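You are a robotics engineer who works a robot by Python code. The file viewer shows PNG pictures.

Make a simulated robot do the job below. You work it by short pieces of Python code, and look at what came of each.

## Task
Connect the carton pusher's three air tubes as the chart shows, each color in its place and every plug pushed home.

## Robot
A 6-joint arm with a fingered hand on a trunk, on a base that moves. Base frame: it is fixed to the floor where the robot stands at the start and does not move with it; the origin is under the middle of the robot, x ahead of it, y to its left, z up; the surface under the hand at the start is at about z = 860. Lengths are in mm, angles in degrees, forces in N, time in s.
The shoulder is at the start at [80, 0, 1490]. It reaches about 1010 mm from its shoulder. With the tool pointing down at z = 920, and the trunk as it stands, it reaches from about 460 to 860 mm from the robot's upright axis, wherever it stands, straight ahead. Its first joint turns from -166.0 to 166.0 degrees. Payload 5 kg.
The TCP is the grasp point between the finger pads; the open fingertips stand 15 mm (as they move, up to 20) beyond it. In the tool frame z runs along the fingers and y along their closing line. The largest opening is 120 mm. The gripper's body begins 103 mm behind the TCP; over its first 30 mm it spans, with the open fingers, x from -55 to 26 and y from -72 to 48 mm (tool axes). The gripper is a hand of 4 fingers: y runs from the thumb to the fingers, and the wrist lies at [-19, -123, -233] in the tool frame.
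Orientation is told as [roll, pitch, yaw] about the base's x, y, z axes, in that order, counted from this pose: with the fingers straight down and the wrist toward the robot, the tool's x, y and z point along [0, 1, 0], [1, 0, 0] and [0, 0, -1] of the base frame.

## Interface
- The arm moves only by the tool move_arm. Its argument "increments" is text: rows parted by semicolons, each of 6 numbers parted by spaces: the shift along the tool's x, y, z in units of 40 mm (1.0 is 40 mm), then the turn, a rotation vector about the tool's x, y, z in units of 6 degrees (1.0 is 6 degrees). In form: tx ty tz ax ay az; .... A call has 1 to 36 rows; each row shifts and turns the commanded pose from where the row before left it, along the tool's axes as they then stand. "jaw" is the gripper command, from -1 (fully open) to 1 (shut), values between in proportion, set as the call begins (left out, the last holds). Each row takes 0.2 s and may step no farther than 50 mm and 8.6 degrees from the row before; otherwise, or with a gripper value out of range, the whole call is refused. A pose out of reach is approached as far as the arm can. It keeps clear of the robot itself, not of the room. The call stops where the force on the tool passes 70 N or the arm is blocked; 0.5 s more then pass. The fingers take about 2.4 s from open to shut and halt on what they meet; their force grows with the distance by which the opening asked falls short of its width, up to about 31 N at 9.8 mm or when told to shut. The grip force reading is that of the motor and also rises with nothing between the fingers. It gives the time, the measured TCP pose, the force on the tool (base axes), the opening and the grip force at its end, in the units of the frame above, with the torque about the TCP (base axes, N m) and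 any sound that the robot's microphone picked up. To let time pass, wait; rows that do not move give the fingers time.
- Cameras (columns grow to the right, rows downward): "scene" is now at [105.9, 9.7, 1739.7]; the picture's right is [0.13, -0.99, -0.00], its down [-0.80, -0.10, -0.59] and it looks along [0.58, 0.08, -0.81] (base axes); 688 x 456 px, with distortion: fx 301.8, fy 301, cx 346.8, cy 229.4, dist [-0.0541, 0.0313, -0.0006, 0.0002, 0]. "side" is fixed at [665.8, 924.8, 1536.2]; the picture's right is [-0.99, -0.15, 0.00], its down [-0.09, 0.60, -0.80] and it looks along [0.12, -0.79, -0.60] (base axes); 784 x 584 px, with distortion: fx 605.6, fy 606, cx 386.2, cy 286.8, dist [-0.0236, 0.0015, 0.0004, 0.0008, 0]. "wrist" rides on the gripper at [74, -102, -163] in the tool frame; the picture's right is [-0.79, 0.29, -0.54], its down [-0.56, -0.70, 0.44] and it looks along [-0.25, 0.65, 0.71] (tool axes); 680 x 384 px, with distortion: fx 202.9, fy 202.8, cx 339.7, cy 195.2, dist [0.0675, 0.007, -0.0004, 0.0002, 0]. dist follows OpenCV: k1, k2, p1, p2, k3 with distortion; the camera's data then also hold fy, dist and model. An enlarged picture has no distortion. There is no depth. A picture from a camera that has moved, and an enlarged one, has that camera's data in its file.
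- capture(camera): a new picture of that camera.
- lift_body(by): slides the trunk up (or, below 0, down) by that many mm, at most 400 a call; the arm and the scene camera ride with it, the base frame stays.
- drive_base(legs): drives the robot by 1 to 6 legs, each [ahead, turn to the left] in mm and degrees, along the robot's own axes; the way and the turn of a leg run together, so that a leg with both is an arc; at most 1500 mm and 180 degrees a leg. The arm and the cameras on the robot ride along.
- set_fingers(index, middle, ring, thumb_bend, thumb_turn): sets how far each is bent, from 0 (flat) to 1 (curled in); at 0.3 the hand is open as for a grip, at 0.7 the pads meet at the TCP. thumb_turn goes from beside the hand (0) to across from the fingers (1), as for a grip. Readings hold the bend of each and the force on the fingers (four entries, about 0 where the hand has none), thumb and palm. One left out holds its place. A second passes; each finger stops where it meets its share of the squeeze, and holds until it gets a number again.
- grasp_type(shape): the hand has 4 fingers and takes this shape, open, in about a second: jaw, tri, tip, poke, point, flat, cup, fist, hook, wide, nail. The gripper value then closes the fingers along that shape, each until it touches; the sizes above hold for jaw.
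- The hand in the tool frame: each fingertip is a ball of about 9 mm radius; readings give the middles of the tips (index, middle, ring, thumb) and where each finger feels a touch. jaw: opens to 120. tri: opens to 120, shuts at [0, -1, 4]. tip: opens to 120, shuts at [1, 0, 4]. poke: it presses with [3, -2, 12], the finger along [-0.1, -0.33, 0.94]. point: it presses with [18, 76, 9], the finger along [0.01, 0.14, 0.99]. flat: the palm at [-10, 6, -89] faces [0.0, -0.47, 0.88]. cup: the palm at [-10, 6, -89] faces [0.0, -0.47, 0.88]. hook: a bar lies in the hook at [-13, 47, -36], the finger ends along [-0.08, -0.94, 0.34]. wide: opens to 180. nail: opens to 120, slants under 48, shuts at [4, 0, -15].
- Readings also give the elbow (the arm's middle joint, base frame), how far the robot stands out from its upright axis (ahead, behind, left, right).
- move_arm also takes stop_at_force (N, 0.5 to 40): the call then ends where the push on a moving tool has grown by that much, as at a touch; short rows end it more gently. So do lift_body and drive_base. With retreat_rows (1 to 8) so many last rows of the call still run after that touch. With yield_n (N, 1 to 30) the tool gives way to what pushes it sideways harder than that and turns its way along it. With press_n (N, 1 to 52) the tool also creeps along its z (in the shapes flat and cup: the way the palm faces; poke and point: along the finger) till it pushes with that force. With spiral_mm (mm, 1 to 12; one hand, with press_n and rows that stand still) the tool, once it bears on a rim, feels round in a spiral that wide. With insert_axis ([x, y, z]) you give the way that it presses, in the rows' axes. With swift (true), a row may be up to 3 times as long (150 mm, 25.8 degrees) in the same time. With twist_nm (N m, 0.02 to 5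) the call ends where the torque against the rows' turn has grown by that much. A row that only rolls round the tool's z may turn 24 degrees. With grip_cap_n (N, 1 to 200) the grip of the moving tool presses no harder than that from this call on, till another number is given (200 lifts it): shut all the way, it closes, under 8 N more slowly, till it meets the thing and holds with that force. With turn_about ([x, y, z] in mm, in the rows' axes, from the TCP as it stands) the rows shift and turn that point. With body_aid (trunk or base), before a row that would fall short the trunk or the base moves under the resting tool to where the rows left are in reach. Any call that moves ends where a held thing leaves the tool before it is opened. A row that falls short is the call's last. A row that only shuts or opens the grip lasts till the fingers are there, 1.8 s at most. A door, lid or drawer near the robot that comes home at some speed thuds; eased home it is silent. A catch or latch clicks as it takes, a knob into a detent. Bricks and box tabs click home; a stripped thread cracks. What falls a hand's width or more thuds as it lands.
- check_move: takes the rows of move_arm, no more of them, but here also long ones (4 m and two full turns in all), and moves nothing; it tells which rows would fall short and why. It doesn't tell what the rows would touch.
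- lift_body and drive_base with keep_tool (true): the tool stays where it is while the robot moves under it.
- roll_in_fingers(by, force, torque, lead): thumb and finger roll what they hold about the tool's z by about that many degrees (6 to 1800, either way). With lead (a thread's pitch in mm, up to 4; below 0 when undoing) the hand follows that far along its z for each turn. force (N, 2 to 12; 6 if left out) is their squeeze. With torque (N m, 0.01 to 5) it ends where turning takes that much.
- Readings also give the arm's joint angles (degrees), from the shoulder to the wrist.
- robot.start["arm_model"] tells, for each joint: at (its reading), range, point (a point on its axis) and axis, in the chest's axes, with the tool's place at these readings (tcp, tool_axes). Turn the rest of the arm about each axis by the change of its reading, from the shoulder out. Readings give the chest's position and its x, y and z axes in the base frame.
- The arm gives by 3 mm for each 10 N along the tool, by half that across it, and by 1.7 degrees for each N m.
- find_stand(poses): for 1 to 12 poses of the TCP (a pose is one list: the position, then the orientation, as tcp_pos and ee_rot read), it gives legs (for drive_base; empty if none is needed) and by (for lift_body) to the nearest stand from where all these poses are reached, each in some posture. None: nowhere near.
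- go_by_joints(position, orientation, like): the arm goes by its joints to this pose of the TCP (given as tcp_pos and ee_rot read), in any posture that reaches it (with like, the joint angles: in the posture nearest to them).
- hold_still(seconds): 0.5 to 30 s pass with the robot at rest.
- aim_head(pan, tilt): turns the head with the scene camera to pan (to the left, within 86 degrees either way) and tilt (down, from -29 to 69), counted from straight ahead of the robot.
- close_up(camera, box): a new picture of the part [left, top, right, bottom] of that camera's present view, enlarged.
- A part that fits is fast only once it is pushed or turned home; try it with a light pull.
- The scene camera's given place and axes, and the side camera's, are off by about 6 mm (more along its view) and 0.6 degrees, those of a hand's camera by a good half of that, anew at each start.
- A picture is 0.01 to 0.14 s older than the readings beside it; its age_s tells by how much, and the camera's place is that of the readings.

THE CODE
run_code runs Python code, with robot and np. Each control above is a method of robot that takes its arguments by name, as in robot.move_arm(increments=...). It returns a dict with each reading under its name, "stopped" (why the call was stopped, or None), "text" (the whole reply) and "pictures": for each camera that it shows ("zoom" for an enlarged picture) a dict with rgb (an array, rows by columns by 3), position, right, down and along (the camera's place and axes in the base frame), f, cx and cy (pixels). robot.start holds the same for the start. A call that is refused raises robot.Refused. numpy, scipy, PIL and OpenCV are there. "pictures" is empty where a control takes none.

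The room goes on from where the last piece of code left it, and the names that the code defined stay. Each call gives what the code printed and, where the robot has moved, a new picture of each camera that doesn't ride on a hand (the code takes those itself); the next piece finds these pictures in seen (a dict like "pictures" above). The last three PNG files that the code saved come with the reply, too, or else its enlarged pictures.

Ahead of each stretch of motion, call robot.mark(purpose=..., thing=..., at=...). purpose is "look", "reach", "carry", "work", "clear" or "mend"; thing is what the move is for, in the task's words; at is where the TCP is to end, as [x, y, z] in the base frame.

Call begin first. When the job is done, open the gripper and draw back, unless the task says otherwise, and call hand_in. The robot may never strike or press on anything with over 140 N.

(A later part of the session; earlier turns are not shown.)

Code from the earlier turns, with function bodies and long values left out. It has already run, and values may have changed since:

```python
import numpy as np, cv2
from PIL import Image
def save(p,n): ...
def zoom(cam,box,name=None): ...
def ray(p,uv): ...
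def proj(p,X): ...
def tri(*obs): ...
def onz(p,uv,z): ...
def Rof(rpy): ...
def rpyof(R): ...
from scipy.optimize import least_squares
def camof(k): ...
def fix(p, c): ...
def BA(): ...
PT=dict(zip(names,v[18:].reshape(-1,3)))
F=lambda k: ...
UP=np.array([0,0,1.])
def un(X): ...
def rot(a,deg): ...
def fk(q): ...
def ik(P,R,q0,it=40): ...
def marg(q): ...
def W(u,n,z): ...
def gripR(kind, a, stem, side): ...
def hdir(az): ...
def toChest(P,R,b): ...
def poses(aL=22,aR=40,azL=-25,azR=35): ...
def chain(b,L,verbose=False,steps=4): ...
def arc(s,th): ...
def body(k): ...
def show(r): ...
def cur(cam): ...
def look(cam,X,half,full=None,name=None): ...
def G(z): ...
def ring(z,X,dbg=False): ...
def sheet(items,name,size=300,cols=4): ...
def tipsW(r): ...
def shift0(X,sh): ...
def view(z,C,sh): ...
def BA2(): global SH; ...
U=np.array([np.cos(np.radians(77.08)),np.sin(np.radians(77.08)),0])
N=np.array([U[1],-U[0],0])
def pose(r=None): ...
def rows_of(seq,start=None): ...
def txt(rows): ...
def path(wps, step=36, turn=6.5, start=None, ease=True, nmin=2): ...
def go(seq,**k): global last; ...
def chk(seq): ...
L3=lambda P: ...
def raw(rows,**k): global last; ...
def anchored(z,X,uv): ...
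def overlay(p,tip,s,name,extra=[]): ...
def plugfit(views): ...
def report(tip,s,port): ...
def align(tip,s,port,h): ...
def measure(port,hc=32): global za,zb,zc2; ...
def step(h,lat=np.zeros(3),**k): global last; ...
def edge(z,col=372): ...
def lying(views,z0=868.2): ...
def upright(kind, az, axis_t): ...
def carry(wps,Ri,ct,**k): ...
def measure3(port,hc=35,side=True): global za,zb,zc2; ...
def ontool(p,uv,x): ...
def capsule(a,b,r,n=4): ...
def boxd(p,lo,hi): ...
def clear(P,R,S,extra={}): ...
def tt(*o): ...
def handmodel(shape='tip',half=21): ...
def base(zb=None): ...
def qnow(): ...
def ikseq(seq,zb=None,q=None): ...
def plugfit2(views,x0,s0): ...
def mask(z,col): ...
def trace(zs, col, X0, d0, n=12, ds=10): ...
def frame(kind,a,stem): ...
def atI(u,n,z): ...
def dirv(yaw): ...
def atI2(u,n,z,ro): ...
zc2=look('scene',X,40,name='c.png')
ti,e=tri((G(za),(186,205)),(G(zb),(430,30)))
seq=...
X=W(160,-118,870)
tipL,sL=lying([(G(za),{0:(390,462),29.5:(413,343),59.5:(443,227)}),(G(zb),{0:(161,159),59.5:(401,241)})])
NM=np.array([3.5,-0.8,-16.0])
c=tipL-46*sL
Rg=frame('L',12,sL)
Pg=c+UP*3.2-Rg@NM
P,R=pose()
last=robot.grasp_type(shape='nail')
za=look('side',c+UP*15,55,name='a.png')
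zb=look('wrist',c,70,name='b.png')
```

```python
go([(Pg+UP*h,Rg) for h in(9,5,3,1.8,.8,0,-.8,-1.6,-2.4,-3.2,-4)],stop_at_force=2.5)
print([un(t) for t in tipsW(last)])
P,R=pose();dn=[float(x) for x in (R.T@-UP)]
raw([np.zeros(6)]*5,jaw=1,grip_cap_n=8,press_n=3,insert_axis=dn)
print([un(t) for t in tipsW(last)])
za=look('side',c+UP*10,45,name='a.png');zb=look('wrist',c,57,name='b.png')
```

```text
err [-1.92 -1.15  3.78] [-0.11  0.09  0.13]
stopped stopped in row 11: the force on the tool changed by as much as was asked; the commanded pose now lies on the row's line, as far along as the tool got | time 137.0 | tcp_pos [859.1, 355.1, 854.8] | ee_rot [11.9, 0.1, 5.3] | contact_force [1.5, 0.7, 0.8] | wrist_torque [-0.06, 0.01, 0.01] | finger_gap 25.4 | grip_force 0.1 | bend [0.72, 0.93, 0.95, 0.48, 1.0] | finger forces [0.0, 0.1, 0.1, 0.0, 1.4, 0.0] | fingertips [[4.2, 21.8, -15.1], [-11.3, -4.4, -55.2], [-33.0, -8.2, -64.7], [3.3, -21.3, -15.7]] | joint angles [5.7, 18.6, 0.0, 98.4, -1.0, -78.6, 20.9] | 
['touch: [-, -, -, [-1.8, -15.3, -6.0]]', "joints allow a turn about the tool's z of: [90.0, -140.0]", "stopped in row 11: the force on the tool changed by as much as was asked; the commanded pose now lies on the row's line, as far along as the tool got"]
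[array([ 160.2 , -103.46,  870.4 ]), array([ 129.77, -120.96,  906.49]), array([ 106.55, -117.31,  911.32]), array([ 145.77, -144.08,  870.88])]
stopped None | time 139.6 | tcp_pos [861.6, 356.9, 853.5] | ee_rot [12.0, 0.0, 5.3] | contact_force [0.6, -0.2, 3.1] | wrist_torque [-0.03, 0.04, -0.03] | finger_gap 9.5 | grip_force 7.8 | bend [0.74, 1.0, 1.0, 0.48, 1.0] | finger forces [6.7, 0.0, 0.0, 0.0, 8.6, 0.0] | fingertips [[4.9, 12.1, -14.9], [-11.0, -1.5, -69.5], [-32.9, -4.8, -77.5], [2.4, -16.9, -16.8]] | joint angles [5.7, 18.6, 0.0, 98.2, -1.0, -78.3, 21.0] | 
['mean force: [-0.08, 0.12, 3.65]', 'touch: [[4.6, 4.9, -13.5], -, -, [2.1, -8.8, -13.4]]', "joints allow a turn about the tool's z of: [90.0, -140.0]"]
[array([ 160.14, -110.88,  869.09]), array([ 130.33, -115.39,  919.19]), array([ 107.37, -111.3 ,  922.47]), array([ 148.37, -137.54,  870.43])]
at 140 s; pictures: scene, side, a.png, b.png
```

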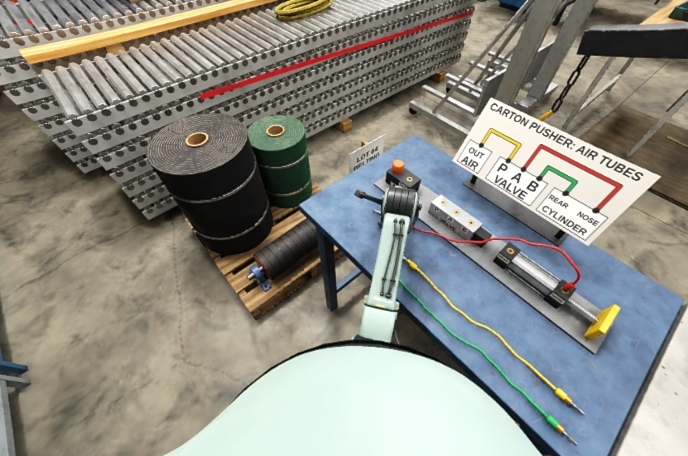

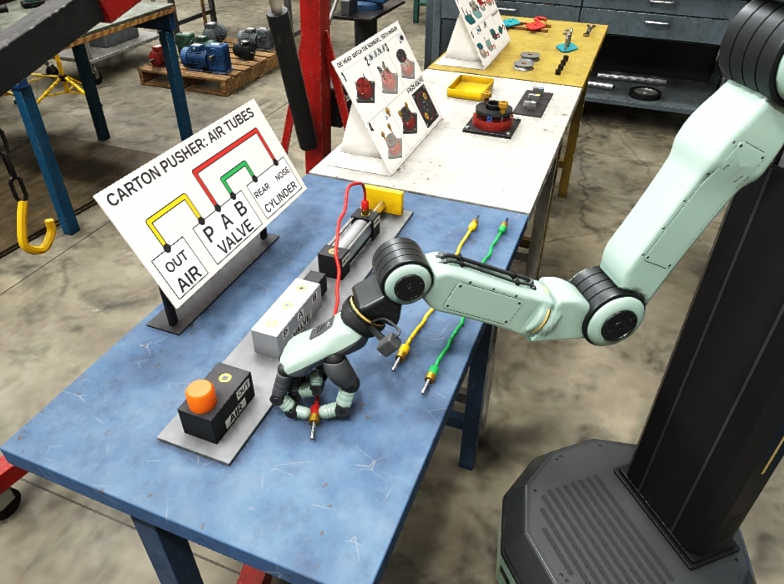

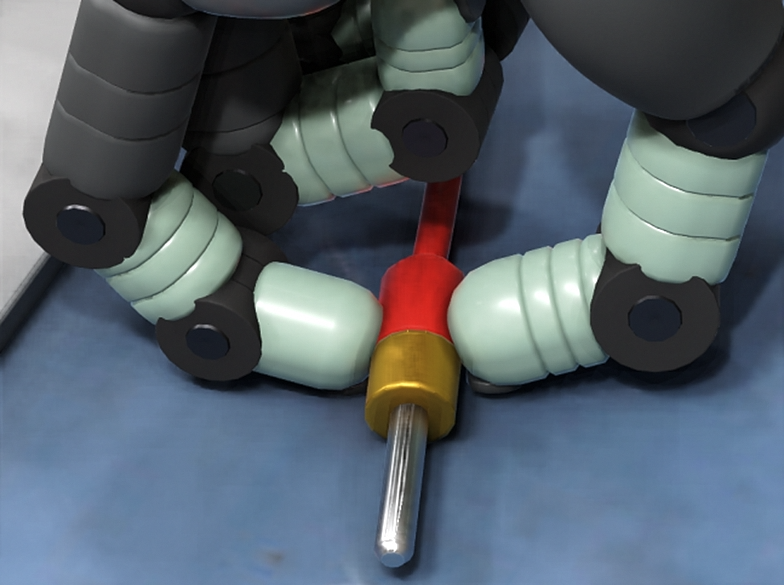

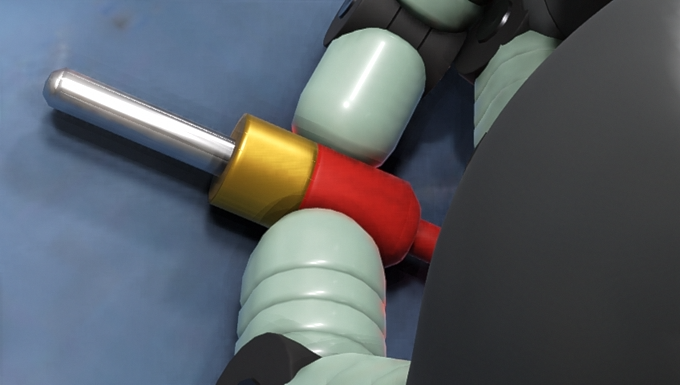

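```python
P,R=pose()
robot.mark(purpose='carry',thing="red tube's left plug to A",at=L3(PT['A']+UP*62))
raw(rows_of([(P+UP*h,R) for h in(3,8,14,20)]))
P,R=pose()
raw(rows_of([(P+UP*h,R) for h in(3,6,9,12,15)]),grip_cap_n=22)
P,R=pose();cc=P+R@NM
za=look('side',cc,45,name='a.png');zb=look('wrist',cc,57,name='b.png')
```

```text
stopped None | time 140.8 | tcp_pos [859.3, 355.9, 871.0] | ee_rot [12.0, 0.0, 5.3] | contact_force [-0.1, -0.1, 0.4] | wrist_torque [0.02, 0.0, 0.0] | finger_gap 8.3 | grip_force 8.3 | bend [0.74, 1.0, 1.0, 0.48, 1.0] | finger forces [5.7, 0.0, 0.0, 0.0, 5.5, 0.1] | fingertips [[4.9, 12.1, -14.9], [-11.0, -1.5, -69.5], [-32.9, -4.8, -77.5], [2.4, -16.9, -16.8]] | joint angles [5.7, 19.5, 0.0, 100.2, -1.0, -81.2, 20.9] | 
['touch: [[5.4, 4.8, -14.7], -, -, [2.8, -9.4, -14.5]]', "joints allow a turn about the tool's z of: [80.0, -140.0]"]
stopped None | time 142.0 | tcp_pos [860.2, 356.3, 887.6] | ee_rot [12.0, 0.1, 5.3] | contact_force [-0.4, 0.2, -1.3] | wrist_torque [0.01, 0.01, 0.0] | finger_gap 5.9 | grip_force 11.8 | bend [0.74, 1.0, 1.0, 0.48, 1.0] | finger forces [11.8, 0.0, 0.1, 0.0, 11.7, 0.1] | fingertips [[5.0, 10.9, -14.5], [-10.4, -2.6, -69.1], [-32.9, -4.6, -78.7], [2.9, -16.7, -16.7]] | joint angles [5.7, 20.4, 0.0, 101.6, -1.0, -83.5, 20.9] | 
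['touch: [[5.2, 4.2, -12.9], -, -, [2.6, -9.4, -13.7]]', "joints allow a turn about the tool's z of: [70.0, -150.0]"]
at 142 s; pictures: scene, side, a.png, b.png
```

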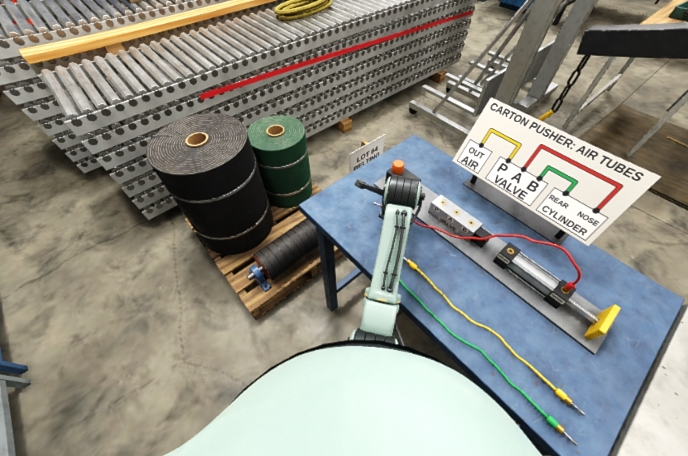

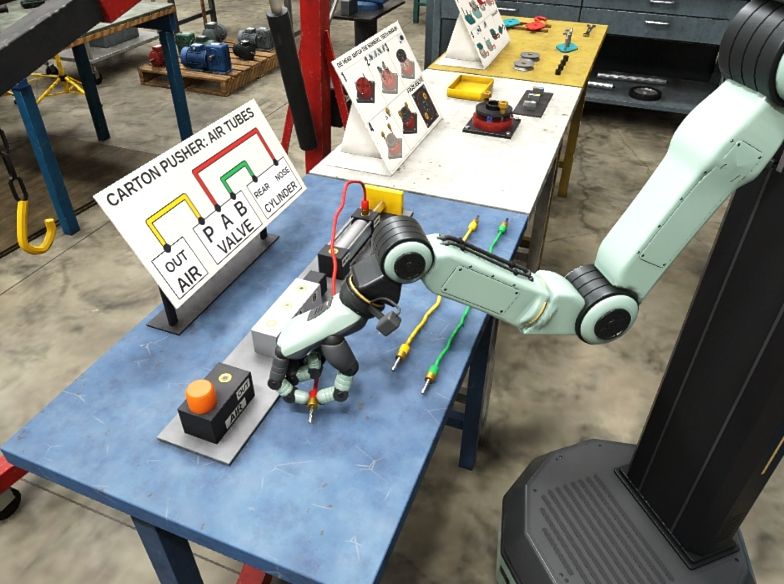

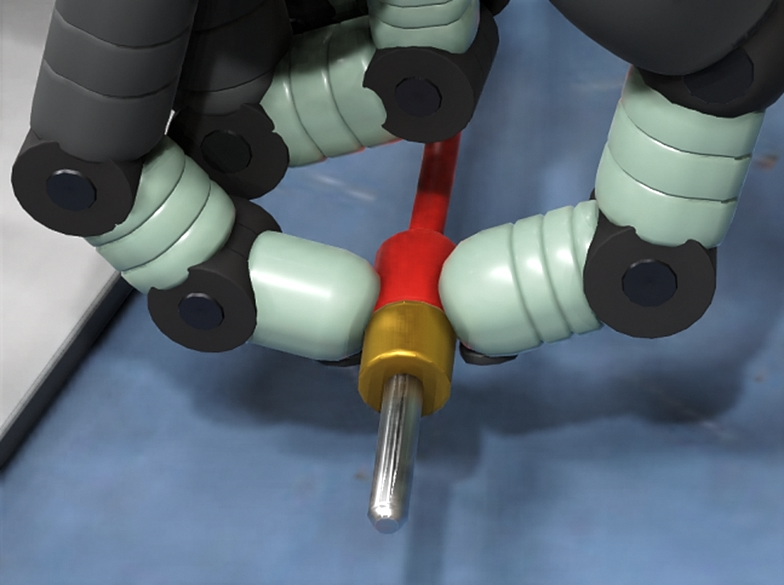

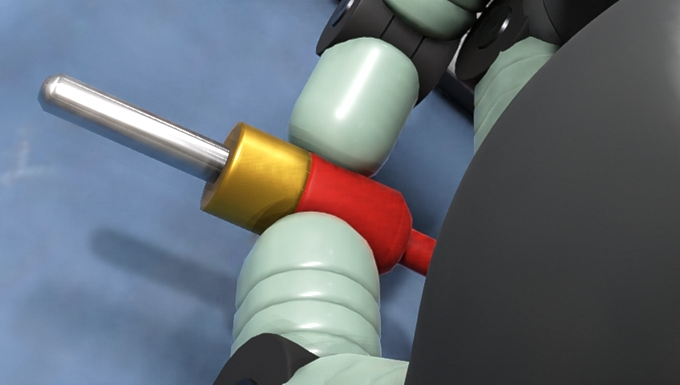

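```python
tip,s_=plugfit2([(G(za),{0:(386,524),29.5:(404,383),59.5:(424,243)}),(G(zb),{0:(43,90),29.5:(222,165),59.5:(405,245)})],cc+45*sL,sL);report(tip,s_,'A')
P,R=pose();axis_t=R.T@s_;tip_t=R.T@(tip-P);ct=tip_t-47*axis_t
Ri=upright('L',-55,axis_t)
seq=carry([(W(130,-75,985),.2),(W(100,15,1030),.5),(W(50,58,1008),.8),(W(15,35,988),.95),(PT['A']+UP*(47+16),1)],Ri,ct,step=26,turn=5.5)
S=handmodel('nail',14);chk(seq)
for p,r_ in seq: print(un(p+r_@tip_t).round(),min(clear(p,r_,S).values()),round(((p+S[:,:3]@r_.T)[:,2]-S[:,3]).min()),end=' | ')
print(ikseq(seq)[-1])
```

```text
res [-0.2  0.1  0.1 -0.4 -0.  -0.2  0.   0.1  0.3  0.4 -0.8 -0.3]
tip-port u,n,z [ 197.05 -144.15  -16.23] lean u,n deg [ 53.38 -20.8 ] tool tip [49.71 -6.54 -4.76] tool axis [ 0.98 -0.05  0.21]
20 every row is in reach
fingertips at the last pose, as now bent (base frame): [[960.0, 185.0, 979.0], [927.0, 226.0, 1007.0], [923.0, 228.0, 1030.0], [934.0, 176.0, 980.0]]
[ 195. -141.  910.] 43.0 903 | [ 191. -132.  925.] 43.5 921 | [ 184. -120.  944.] 48.0 943 | [ 178. -106.  959.] 56.4 962 | [171. -92. 971.] 67.0 977 | [164. -75. 980.] 76.3 990 | [157. -54. 988.] 88.5 1002 | [149. -33. 995.] 99.0 1012 | [140. -14. 998.] 100.6 1019 | [130.   1. 997.] 89.7 1020 | [118.  13. 992.] 79.4 1018 | [106.  25. 986.] 68.6 1014 | [ 93.  36. 979.] 58.3 1009 | [ 79.  45. 971.] 49.4 1003 | [ 64.  51. 964.] 43.0 997 | [ 46.  50. 955.] 42.0 975 | [ 28.  41. 946.] 47.7 951 | [ 13.  27. 939.] 55.4 933 | [  4.   9. 936.] 52.3 924 | [  0.   0. 935.] 51.7 920 | (array([  1.,  21.,  88., -69., -62., -17.]), np.float64(0.2))
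at 142 s; pictures: scene, side
```

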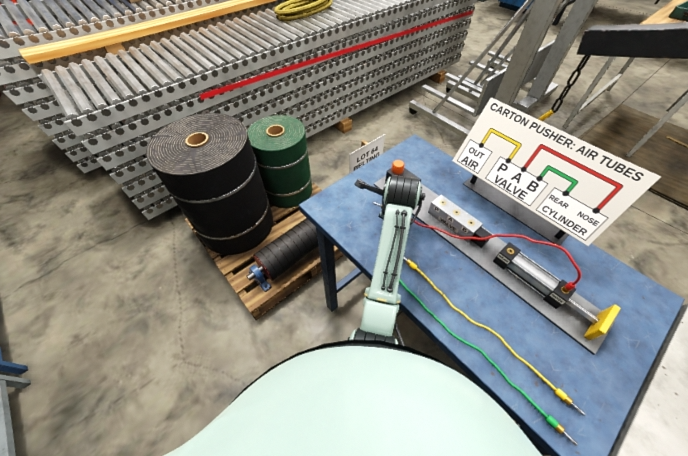

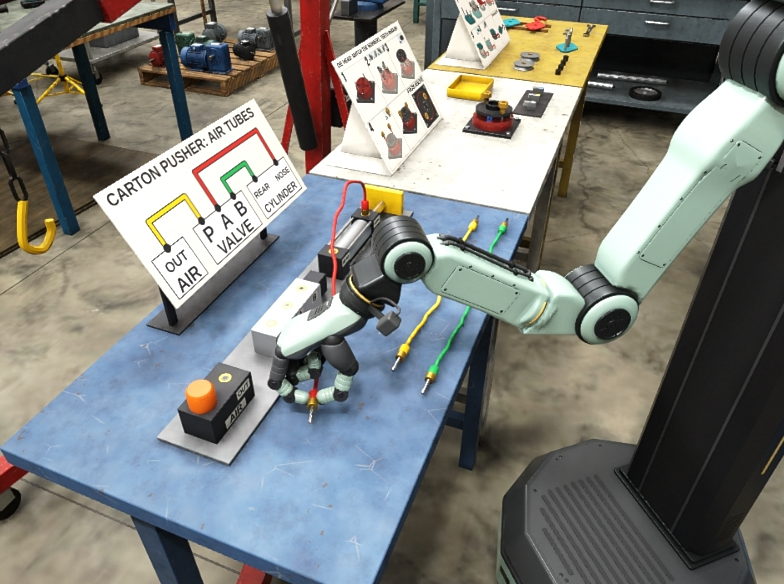

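```python
go(seq)
measure3('A')
```

```text
err [ 0.18  0.89 -1.13] [0.08 0.   0.22]
stopped None | time 146.8 | tcp_pos [955.4, 167.0, 981.5] | ee_rot [-77.5, -3.1, 22.3] | contact_force [0.3, -0.2, -1.2] | wrist_torque [-0.01, -0.03, 0.0] | finger_gap 6.3 | grip_force 22.4 | bend [0.75, 1.0, 1.0, 0.48, 1.0] | finger forces [19.4, 0.0, 0.0, 0.0, 19.0, 0.1] | fingertips [[7.9, 10.8, -15.4], [-10.4, -2.6, -69.1], [-33.4, -5.2, -77.7], [3.7, -14.3, -17.5]] | joint angles [1.3, 21.0, 0.0, 88.7, -68.9, -62.1, -17.4] | 
['touch: [[6.7, 4.3, -14.5], -, -, [5.5, -8.8, -14.4]]', "joints allow a turn about the tool's z of: [80.0, -120.0]"]
port px side [411.65 459.63] scene [286.68 347.23] wrist [119.36  99.56]
at 147 s; pictures: scene, side, c.png, b.png, a.png
```

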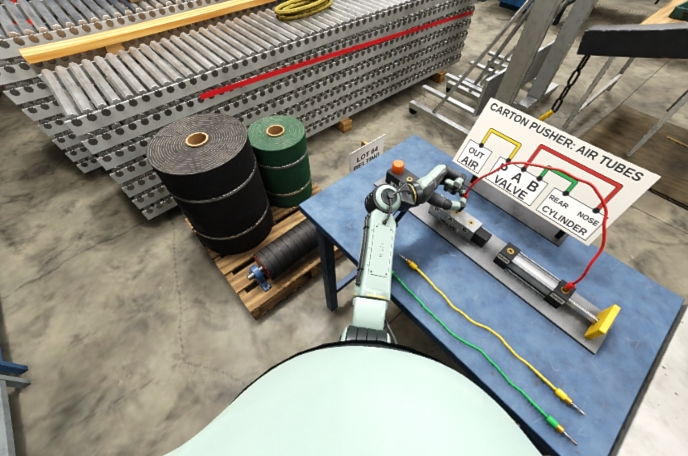

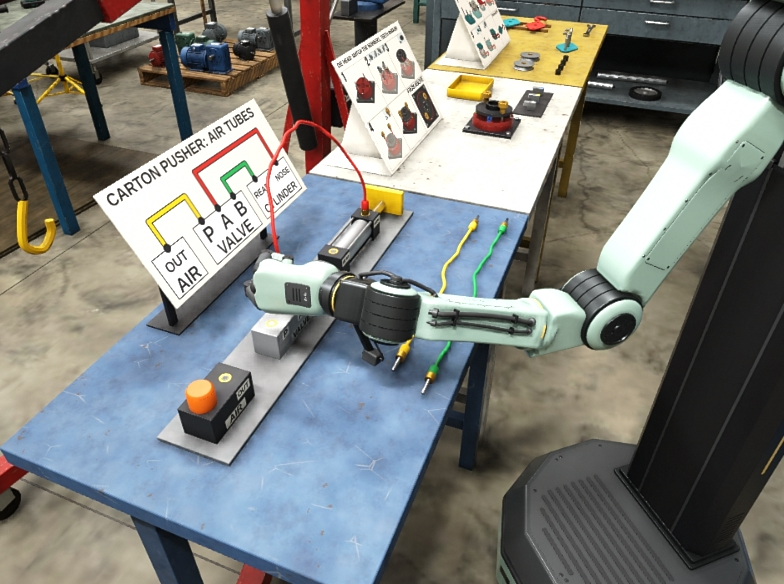

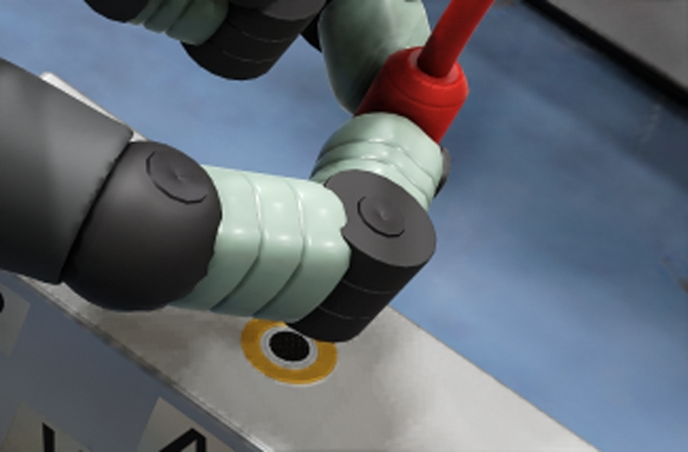

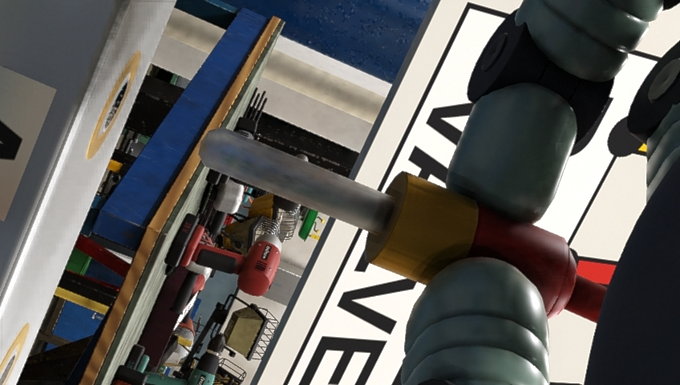

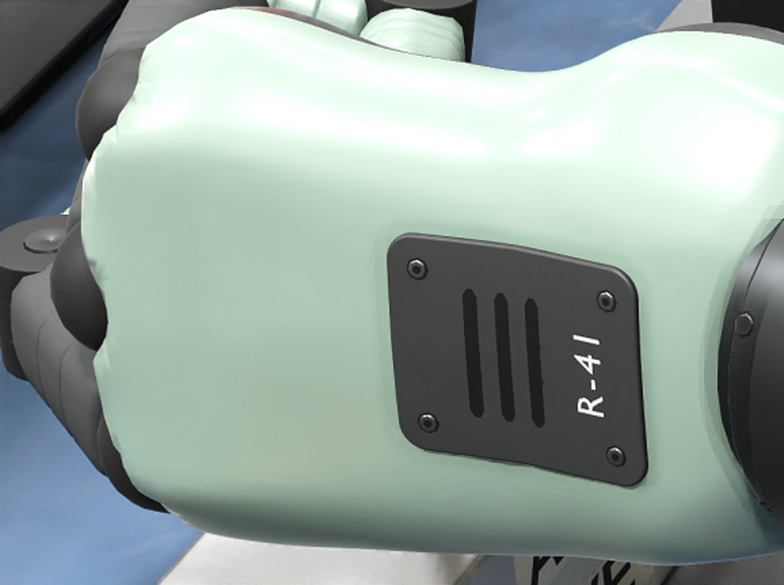

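```python
pb=anchored(zb,PT['A'],(114,105));pc=anchored(zc2,PT['A'],(289.5,346))
P,R=pose()
tip,s_=plugfit2([(pb,{0:(202,146),29.5:(387,218),59.5:(566,282)}),(pc,{59.5:(434,68)})],P+R@tip_t,-UP);report(tip,s_,'A')
def bright(z,g=0.6): q=dict(z);q['rgb']=(255*(z['rgb']/255.)**g).astype(np.uint8);return q
im=cv2.resize(bright(zb)['rgb'][110:340,180:620],None,fx=3,fy=3,interpolation=cv2.INTER_CUBIC);Image.fromarray(im).save('b.png')
im=cv2.resize(bright(zc2,.8)['rgb'][0:200,300:540],None,fx=4,fy=4,interpolation=cv2.INTER_CUBIC);Image.fromarray(im).save('c.png')
```

```text
res [ 0.5  0.2 -0.1 -0.  -1.2  0.5 -0.5 -0.8]
tip-port u,n,z [-0.18 -0.72 14.7 ] lean u,n deg [ 0.3  -4.78] tool tip [49.71 -7.71 -4.22] tool axis [ 0.98 -0.12  0.16]
at 147 s; pictures: b.png, c.png
```

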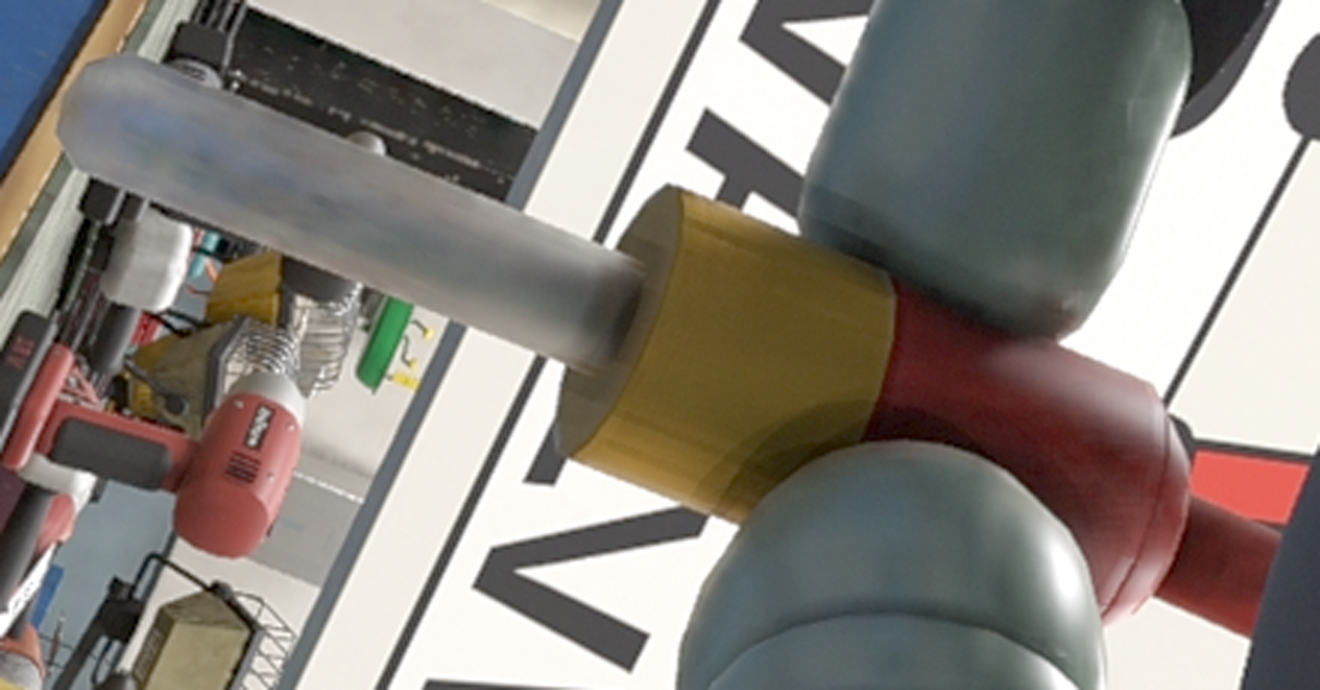

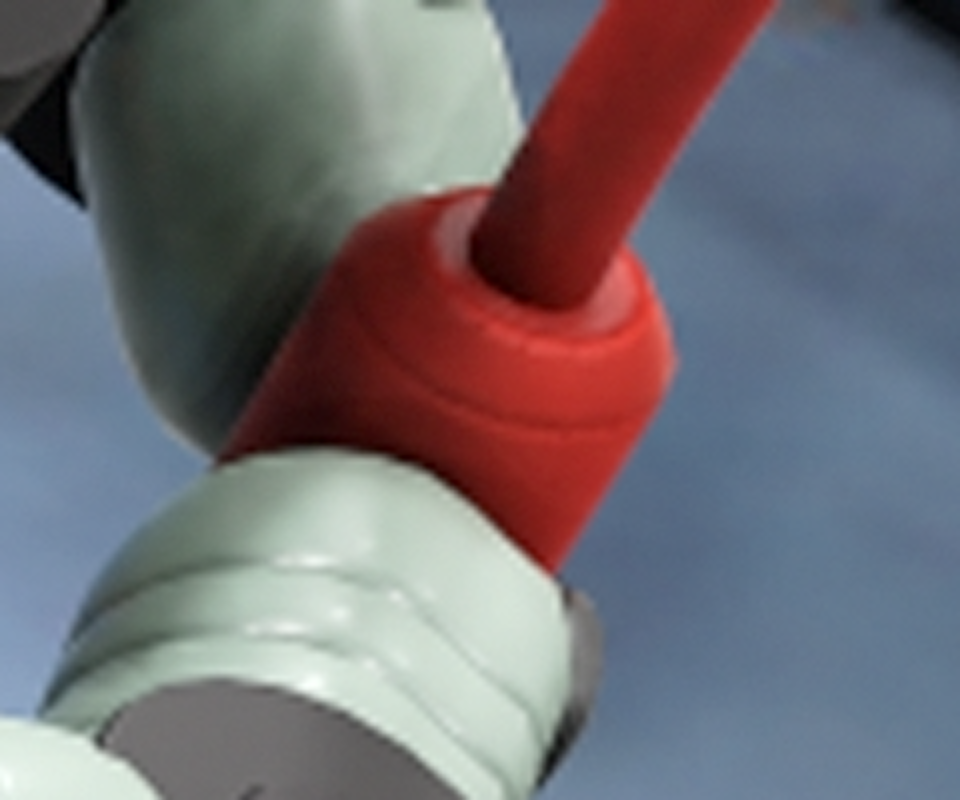

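```python
PROF={'face':(30,7.4),'band':(41.5,7.5),'cham':(55.5,7.5),'back':(59.8,5.2),'end':(0,1.8)}
def fitoutline(items,tip0,s0,free=True):
    keys=list(PROF);th=np.linspace(0,2*np.pi,361)
    def res(v):
        s=v[3:6]/np.linalg.norm(v[3:6]);t=v[:3];r=[(np.linalg.norm(v[3:6])-1)*10];dv=v[6:].reshape(-1,2)
        e1=np.cross(s,[.3,.9,.1]);e1/=np.linalg.norm(e1);e2=np.cross(s,e1)
        for p,kind,uvs in items:
            for uv in uvs:
                o,d=ray(p,uv)
                if kind in('stem','body'):
                    n=np.cross(d,s);n/=np.linalg.norm(n);r.append((abs((t-o)@n)-(3+dv[-1,0] if kind=='stem' else 7.5+dv[-1,1]))/.12)
                elif isinstance(kind,(int,float)):
                    q=t-kind*s-o;r+=list(np.cross(q,d)/.4)
                else:
                    i=keys.index(kind);dd,rr=np.array(PROF[kind])+dv[i];C=t-dd*s+rr*(np.outer(np.cos(th),e1)+np.outer(np.sin(th),e2))
                    r.append(np.linalg.norm(np.cross(C-o,d),axis=1).min()/.15)
        return np.r_[r,(dv/[.4,.2]).ravel()]
    s=least_squares(res,np.r_[tip0,s0,np.zeros(2*len(keys)+2)],diff_step=None,loss='soft_l1');v=s.x
    sd=np.sqrt(np.diag(np.linalg.pinv(s.jac.T@s.jac)));print('rms',np.sqrt((s.fun**2).mean()).round(2),'sd tip',sd[:3],'dv',v[6:])
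    return v[:3],v[3:6]/np.linalg.norm(v[3:6])
cw=lambda L:[((x+.5)/3-.5+180,(y+.5)/3-.5+110) for x,y in L];cs=lambda L:[((x+.5)/4-.5+300,(y+.5)/4-.5) for x,y in L]
items=[(pb,'stem',cw([(170,68),(400,160),(600,243),(110,184),(350,285),(560,364)])),(pb,0.0,cw([(70,113)])),
(pb,'face',cw([(665,187),(625,235),(568,375),(558,440),(682,225),(672,280),(645,345),(605,420),(572,455)])),
(pb,'body',cw([(700,198),(790,234),(600,468),(720,515),(1070,345),(1140,376)])),
(pb,'band',cw([(893,285),(892,340),(878,400),(864,438)])),(pb,'cham',cw([(1165,420),(1166,470),(1145,540),(1105,612)])),(pb,'back',cw([(1189,480),(1180,530),(1155,585)])),
(pc,'body',cs([(335,262),(275,365),(225,452),(668,385),(610,480),(560,565)])),(pc,'back',cs([(436,240),(470,305),(560,345),(630,320),(640,280),(490,190)])),(pc,'cham',cs([(355,305),(440,395),(540,427),(630,420)]))]
tip,s_=fitoutline(items,tip,s_);report(tip,s_,'A')
print('pinch mid to axis',(lambda v:R.T@(v-(v@s_)*s_))(P+R@np.array([6.1,-2.25,-13.5])-tip))
overlay(pb,tip,s_,'b.png');overlay(pc,tip,s_,'c.png')
```

```text
rms 1.34 sd tip [0.4  0.32 0.25] dv [-0.63 -0.07 -0.01 -0.06  1.73  0.34  0.18 -0.21 -0.    0.    0.22 -0.14]
tip-port u,n,z [ 1.2  -2.25 14.71] lean u,n deg [ 1.9  -6.32] tool tip [50.11 -8.16 -6.18] tool axis [ 0.98 -0.12  0.13]
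pinch mid to axis [ 0.25  0.31 -1.68]
at 147 s; pictures: b.png, c.png
```

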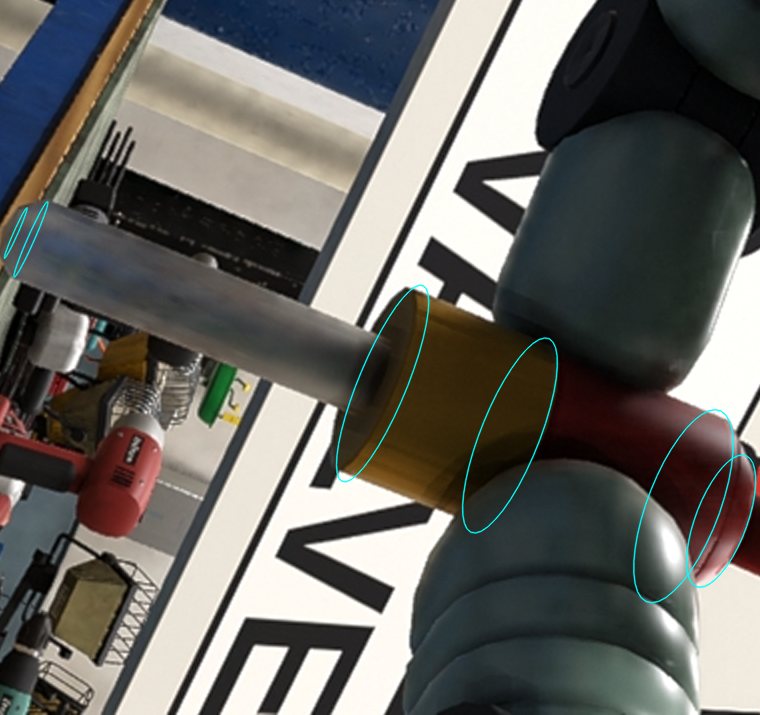

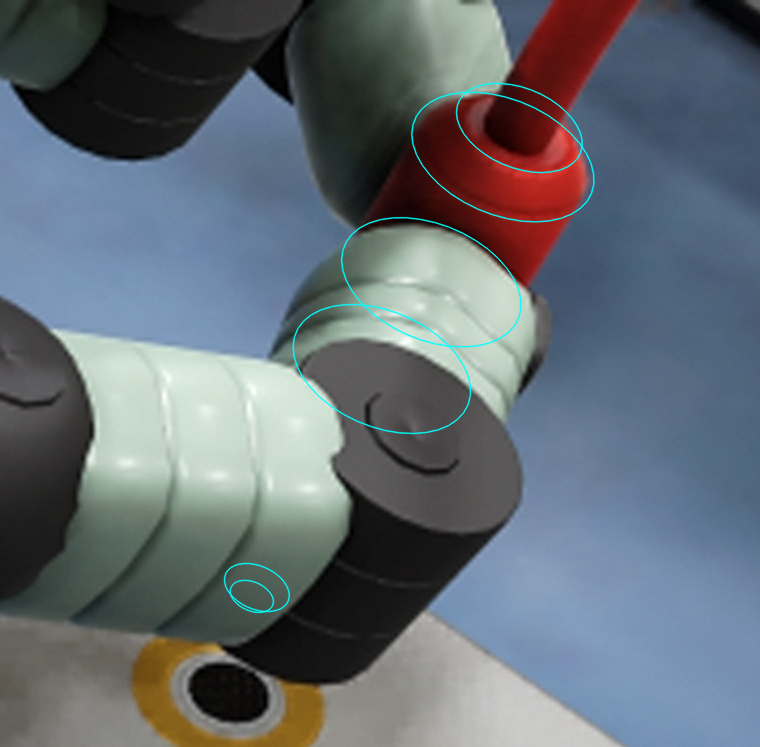

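```python
P2,R2=align(tip,s_,'A',3.5)
S=handmodel('nail',14)
low=lambda p,r_:round(((p+S[:,:3]@r_.T)[:,2]-S[:,3]).min(),1)
print(low(P2,R2),low(P2-UP*17,R2),clear(P2-UP*17,R2,S),un(P2+R2@[77,-110,-172]))
P,R=pose();tip_t=R.T@(tip-P);axis_t=R.T@s_
go(path([(P2,R2)],step=5,turn=2.5,nmin=4))
measure3('A',26,side=False)
```

```text
885.9 868.9 {'air': 59.1, 'valve': 20.9, 'cyl': 126.6, 'pusher': 387.9, 'knob': 107.5, 'chart': 86.6} [  77.82 -179.43  903.95]
err [-1.13 -0.52  0.3 ] [-0.12 -0.1  -0.19]
stopped None | time 148.4 | tcp_pos [951.3, 167.6, 972.2] | ee_rot [-82.9, -7.2, 22.6] | contact_force [0.5, -0.3, -0.4] | wrist_torque [0.0, -0.02, -0.01] | finger_gap 6.3 | grip_force 22.3 | bend [0.75, 1.0, 1.0, 0.48, 1.0] | finger forces [19.3, 0.0, 0.0, 0.0, 19.0, 0.0] | fingertips [[7.9, 10.8, -15.4], [-10.4, -2.6, -69.1], [-33.4, -5.2, -77.7], [4.5, -14.9, -17.1]] | joint angles [0.4, 19.3, 0.0, 84.5, -79.9, -59.0, -7.0] | 
['touch: [[7.3, 4.4, -14.3], -, -, [5.1, -7.9, -15.2]]', "joints allow a turn about the tool's z of: [70.0, -120.0]"]
port px side [411.73 416.1 ] scene [302.17 317.27] wrist [175.61 128.36]
at 149 s; pictures: scene, side, c.png, b.png
```

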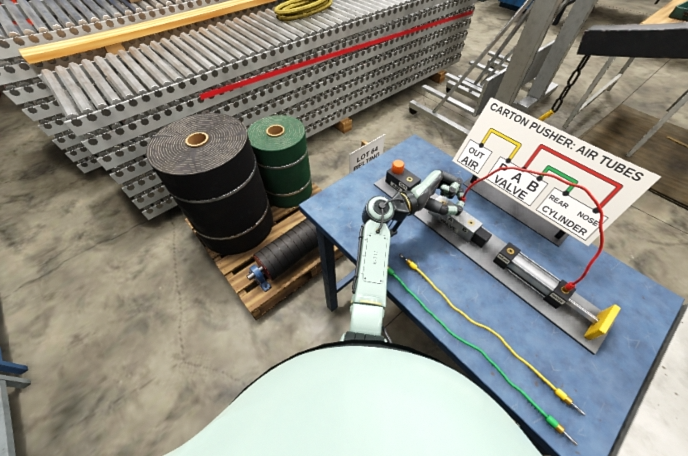

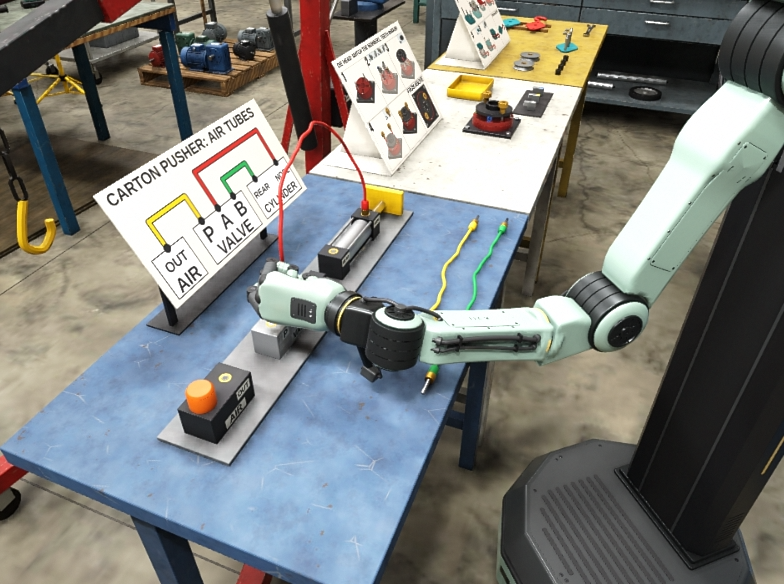

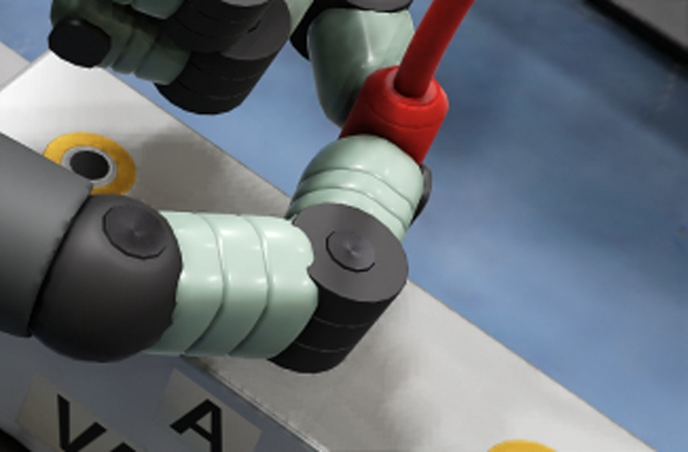

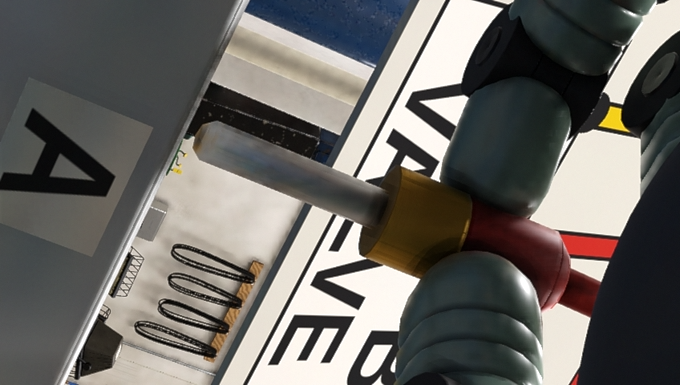

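```python
P,R=pose();tip2=P+R@tip_t;s2=R@axis_t
print('by reading',(tip2-PT['A'])@U,(tip2-PT['A'])@N,(tip2-PT['A'])[2])
pc2=anchored(zc2,PT['P'],(89.5,164.5))
print('anchor shift',pc2['cx']-G(zc2)['cx'],pc2['cy']-G(zc2)['cy'],'first',pc['cx']-pc['rgb'].shape[1]*0)
print('pred back',proj(pc2,tip2-59.8*s2),'ideal back',proj(pc2,PT['A']+UP*(59.8+3.5)))
print('wrist tip pred',proj(G(zb),tip2),proj(G(zb),tip2-30*s2))
im=cv2.resize(bright(zc2,.8)['rgb'][20:220,280:520],None,fx=4,fy=4,interpolation=cv2.INTER_CUBIC);Image.fromarray(im).save('c.png')
overlay(pc2,tip2,s2,'a.png')
```

```text
by reading -0.8151464760626455 -0.8475100822007078 3.767605929393767
anchor shift 2.5977625249799985 -1.2614976008262602 first -1398.6764601186524
pred back [411.31  89.46] ideal back [410.78  85.49]
wrist tip pred [196.92 145.24] [381.84 219.96]
at 149 s; pictures: c.png, a.png
```

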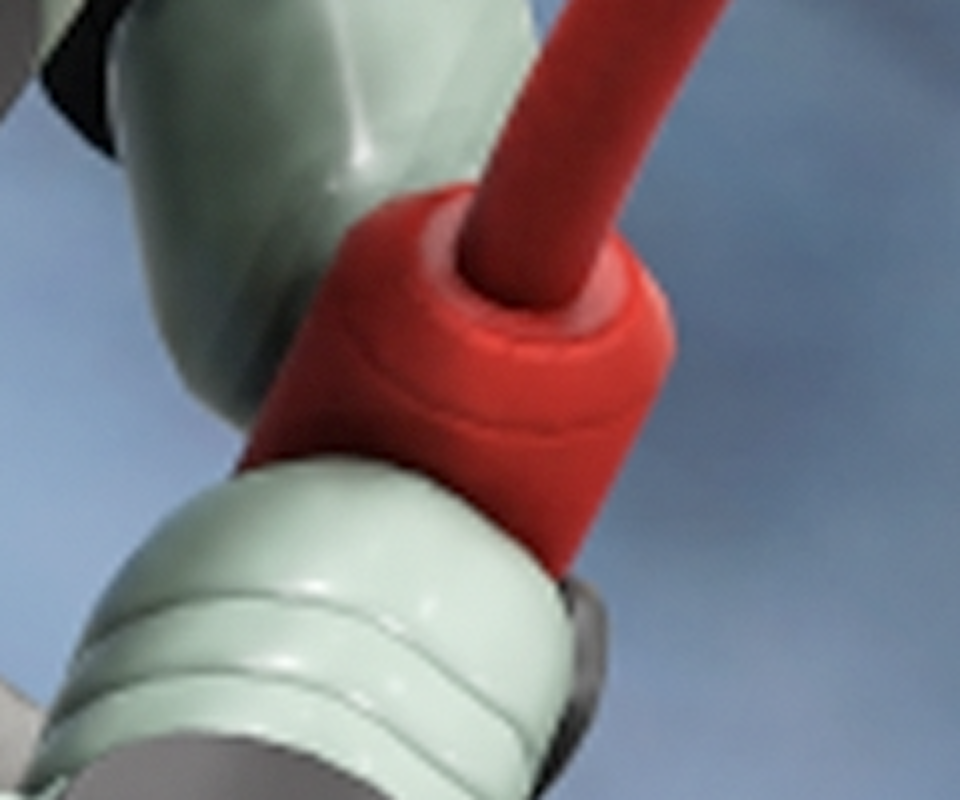

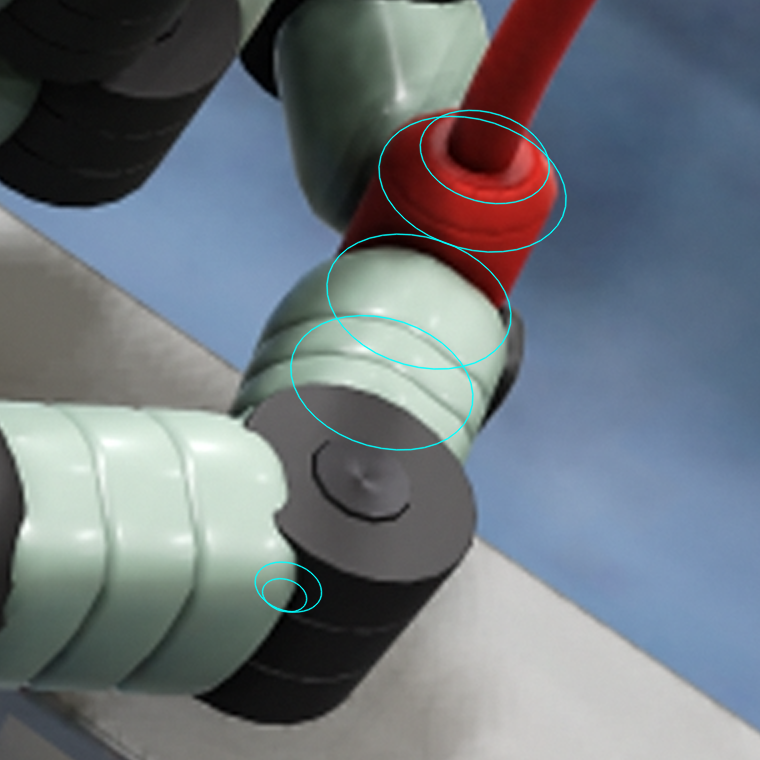

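```python
P,R=pose();P0_=P-UP*3.7
robot.mark(purpose='work',thing="red tube's plug into A",at=L3(P0_-UP*30))
raw(rows_of([(P0_+UP*h,R) for h in(2,.8,-.4,-1.6,-3,-5,-7,-9,-11,-12.5,-14,-15)]),stop_at_force=3.5);print('depth',P0_[2]-pose()[0][2])
measure3('A',22,side=False)
```

```text
stopped stopped in row 5: the force on the tool changed by as much as was asked; the commanded pose now lies on the row's line, as far along as the tool got | time 150.2 | tcp_pos [952.2, 167.2, 970.3] | ee_rot [-82.9, -7.2, 22.4] | contact_force [0.7, 0.1, 1.5] | wrist_torque [0.02, -0.02, -0.01] | finger_gap 6.8 | grip_force 21.9 | bend [0.75, 1.0, 1.0, 0.48, 1.0] | finger forces [19.4, 0.0, 0.0, 0.0, 18.8, 0.1] | fingertips [[7.9, 10.8, -15.4], [-10.4, -2.6, -69.1], [-33.4, -5.2, -77.7], [7.6, -15.5, -17.1]] | joint angles [0.4, 19.2, 0.0, 84.3, -80.1, -59.0, -6.7] | 
['touch: [[7.8, 4.7, -13.3], -, -, [7.3, -9.0, -14.9]]', "joints allow a turn about the tool's z of: [70.0, -120.0]", "stopped in row 5: the force on the tool changed by as much as was asked; the commanded pose now lies on the row's line, as far along as the tool got"]
depth -1.7999999999999545
port px side [401.93 396.5 ] scene [302.17 301.97] wrist [202.65 138.  ]
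at 152 s; pictures: scene, side, c.png, b.png
```

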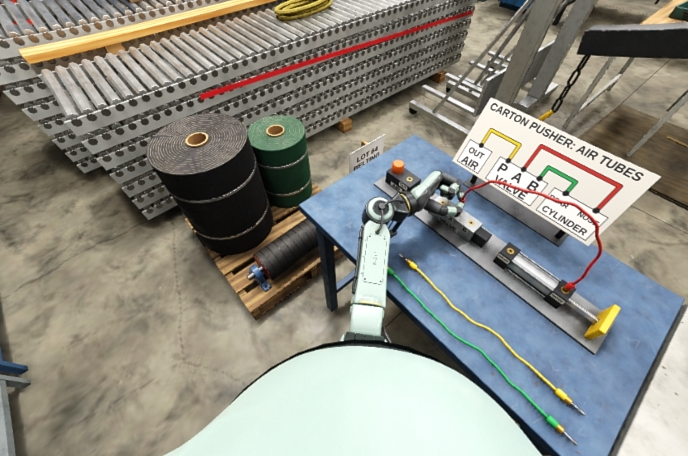

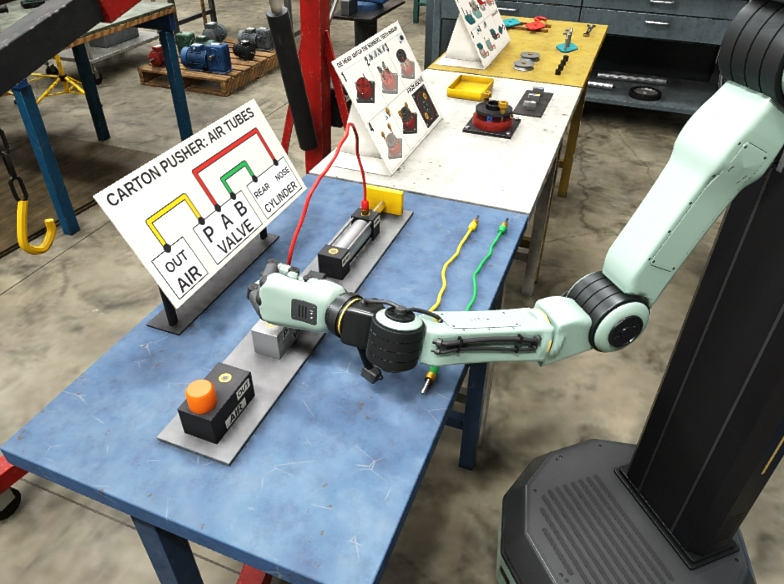

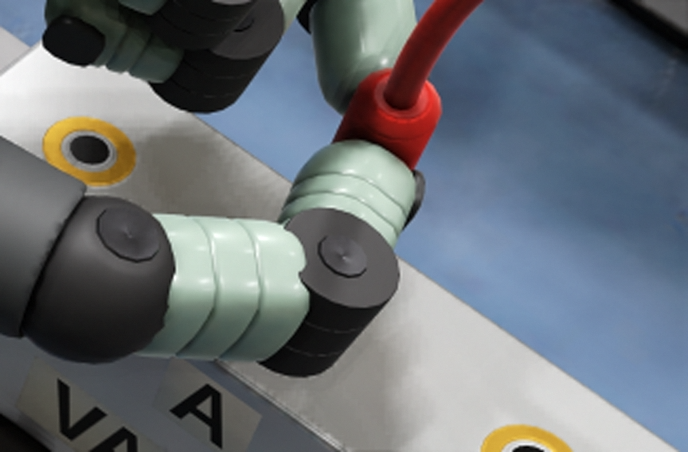

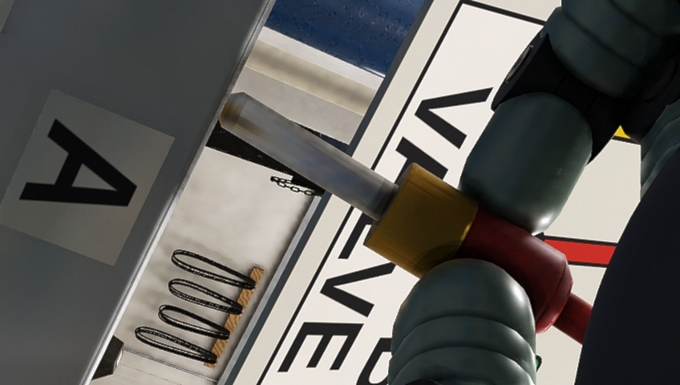

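```python
P,R=pose();pc2=anchored(zc2,PT['P'],(89.5,149.5))
pb=G(zb);pb['cx']+=-4;pb['cy']+=3
def fit3(views,x0,s0,pinch=None):
    P,R=pose()
    def res(v):
        s=v[3:]/np.linalg.norm(v[3:]);r=[np.linalg.norm(v[3:])-1]
        for p,d in views:
            for k,uv in d.items(): r+=list((proj(p,v[:3]-k*s)-uv)*((v[:3]-p['position'])@p['along'])/p['f'])
        if pinch is not None:
            f=np.array(last['fingertips']);y=R@(f[0]-f[3]);r.append(s@y*.7)
        return r
    s=least_squares(res,np.r_[x0,s0]);v=s.x;print('res',s.fun[1:].round(1));return v[:3],v[3:]/np.linalg.norm(v[3:])
tip,s_=fit3([(pb,{0:(224,107),29.5:(391,205),59.8:(561,301)}),(pc2,{59.8:(401,96)})],P+R@tip_t,-UP,True);report(tip,s_,'A')
```

```text
res [ 0.2  0.1  0.3  0.3 -1.1  0.1 -0.4 -0.6  0.3]
tip-port u,n,z [6.2  0.7  1.41] lean u,n deg [6.77 3.86] tool tip [ 51.81  -3.66 -11.55] tool axis [ 1.   -0.    0.07]
at 152 s; pictures: none, as the robot has not moved
```

```python
P,R=pose();tip_t=R.T@(tip-P);axis_t=R.T@s_
Ri=upright('L',-83,axis_t)
robot.mark(purpose='mend',thing="red tube's plug over A",at=L3(PT['A']+UP*6-Ri@tip_t))
seq=carry([(tip+UP*4,0.02),(PT['A']+UP*8,.5),(PT['A']+UP*6,1)],Ri,tip_t,step=4,turn=4)
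print([(low(p,r_),min(clear(p,r_,S).values())) for p,r_ in seq]);chk(seq)
pe,re=seq[-1];print(clear(pe-UP*20,re,S),low(pe-UP*20,re),ikseq([(pe-UP*20,re)]))
```

```text
[(np.float64(885.3), 37.0), (np.float64(887.9), 39.5), (np.float64(890.2), 41.4), (np.float64(891.9), 43.0), (np.float64(893.1), 42.7), (np.float64(893.8), 41.8), (np.float64(894.0), 40.6), (np.float64(893.8), 39.2), (np.float64(893.2), 37.5), (np.float64(892.5), 35.9), (np.float64(892.0), 35.2)]
11 every row is in reach
fingertips at the last pose, as now bent (base frame): [[960.0, 178.0, 971.0], [952.0, 233.0, 991.0], [952.0, 240.0, 1013.0], [934.0, 182.0, 971.0]]
{'air': 37.8, 'valve': 16.2, 'cyl': 143.4, 'pusher': 404.3, 'knob': 67.3, 'chart': 62.2} 872.0 [(array([ -1.,  43.,  42., -87., -88.,   7.]), np.float64(0.0))]
at 152 s; pictures: scene, side
```

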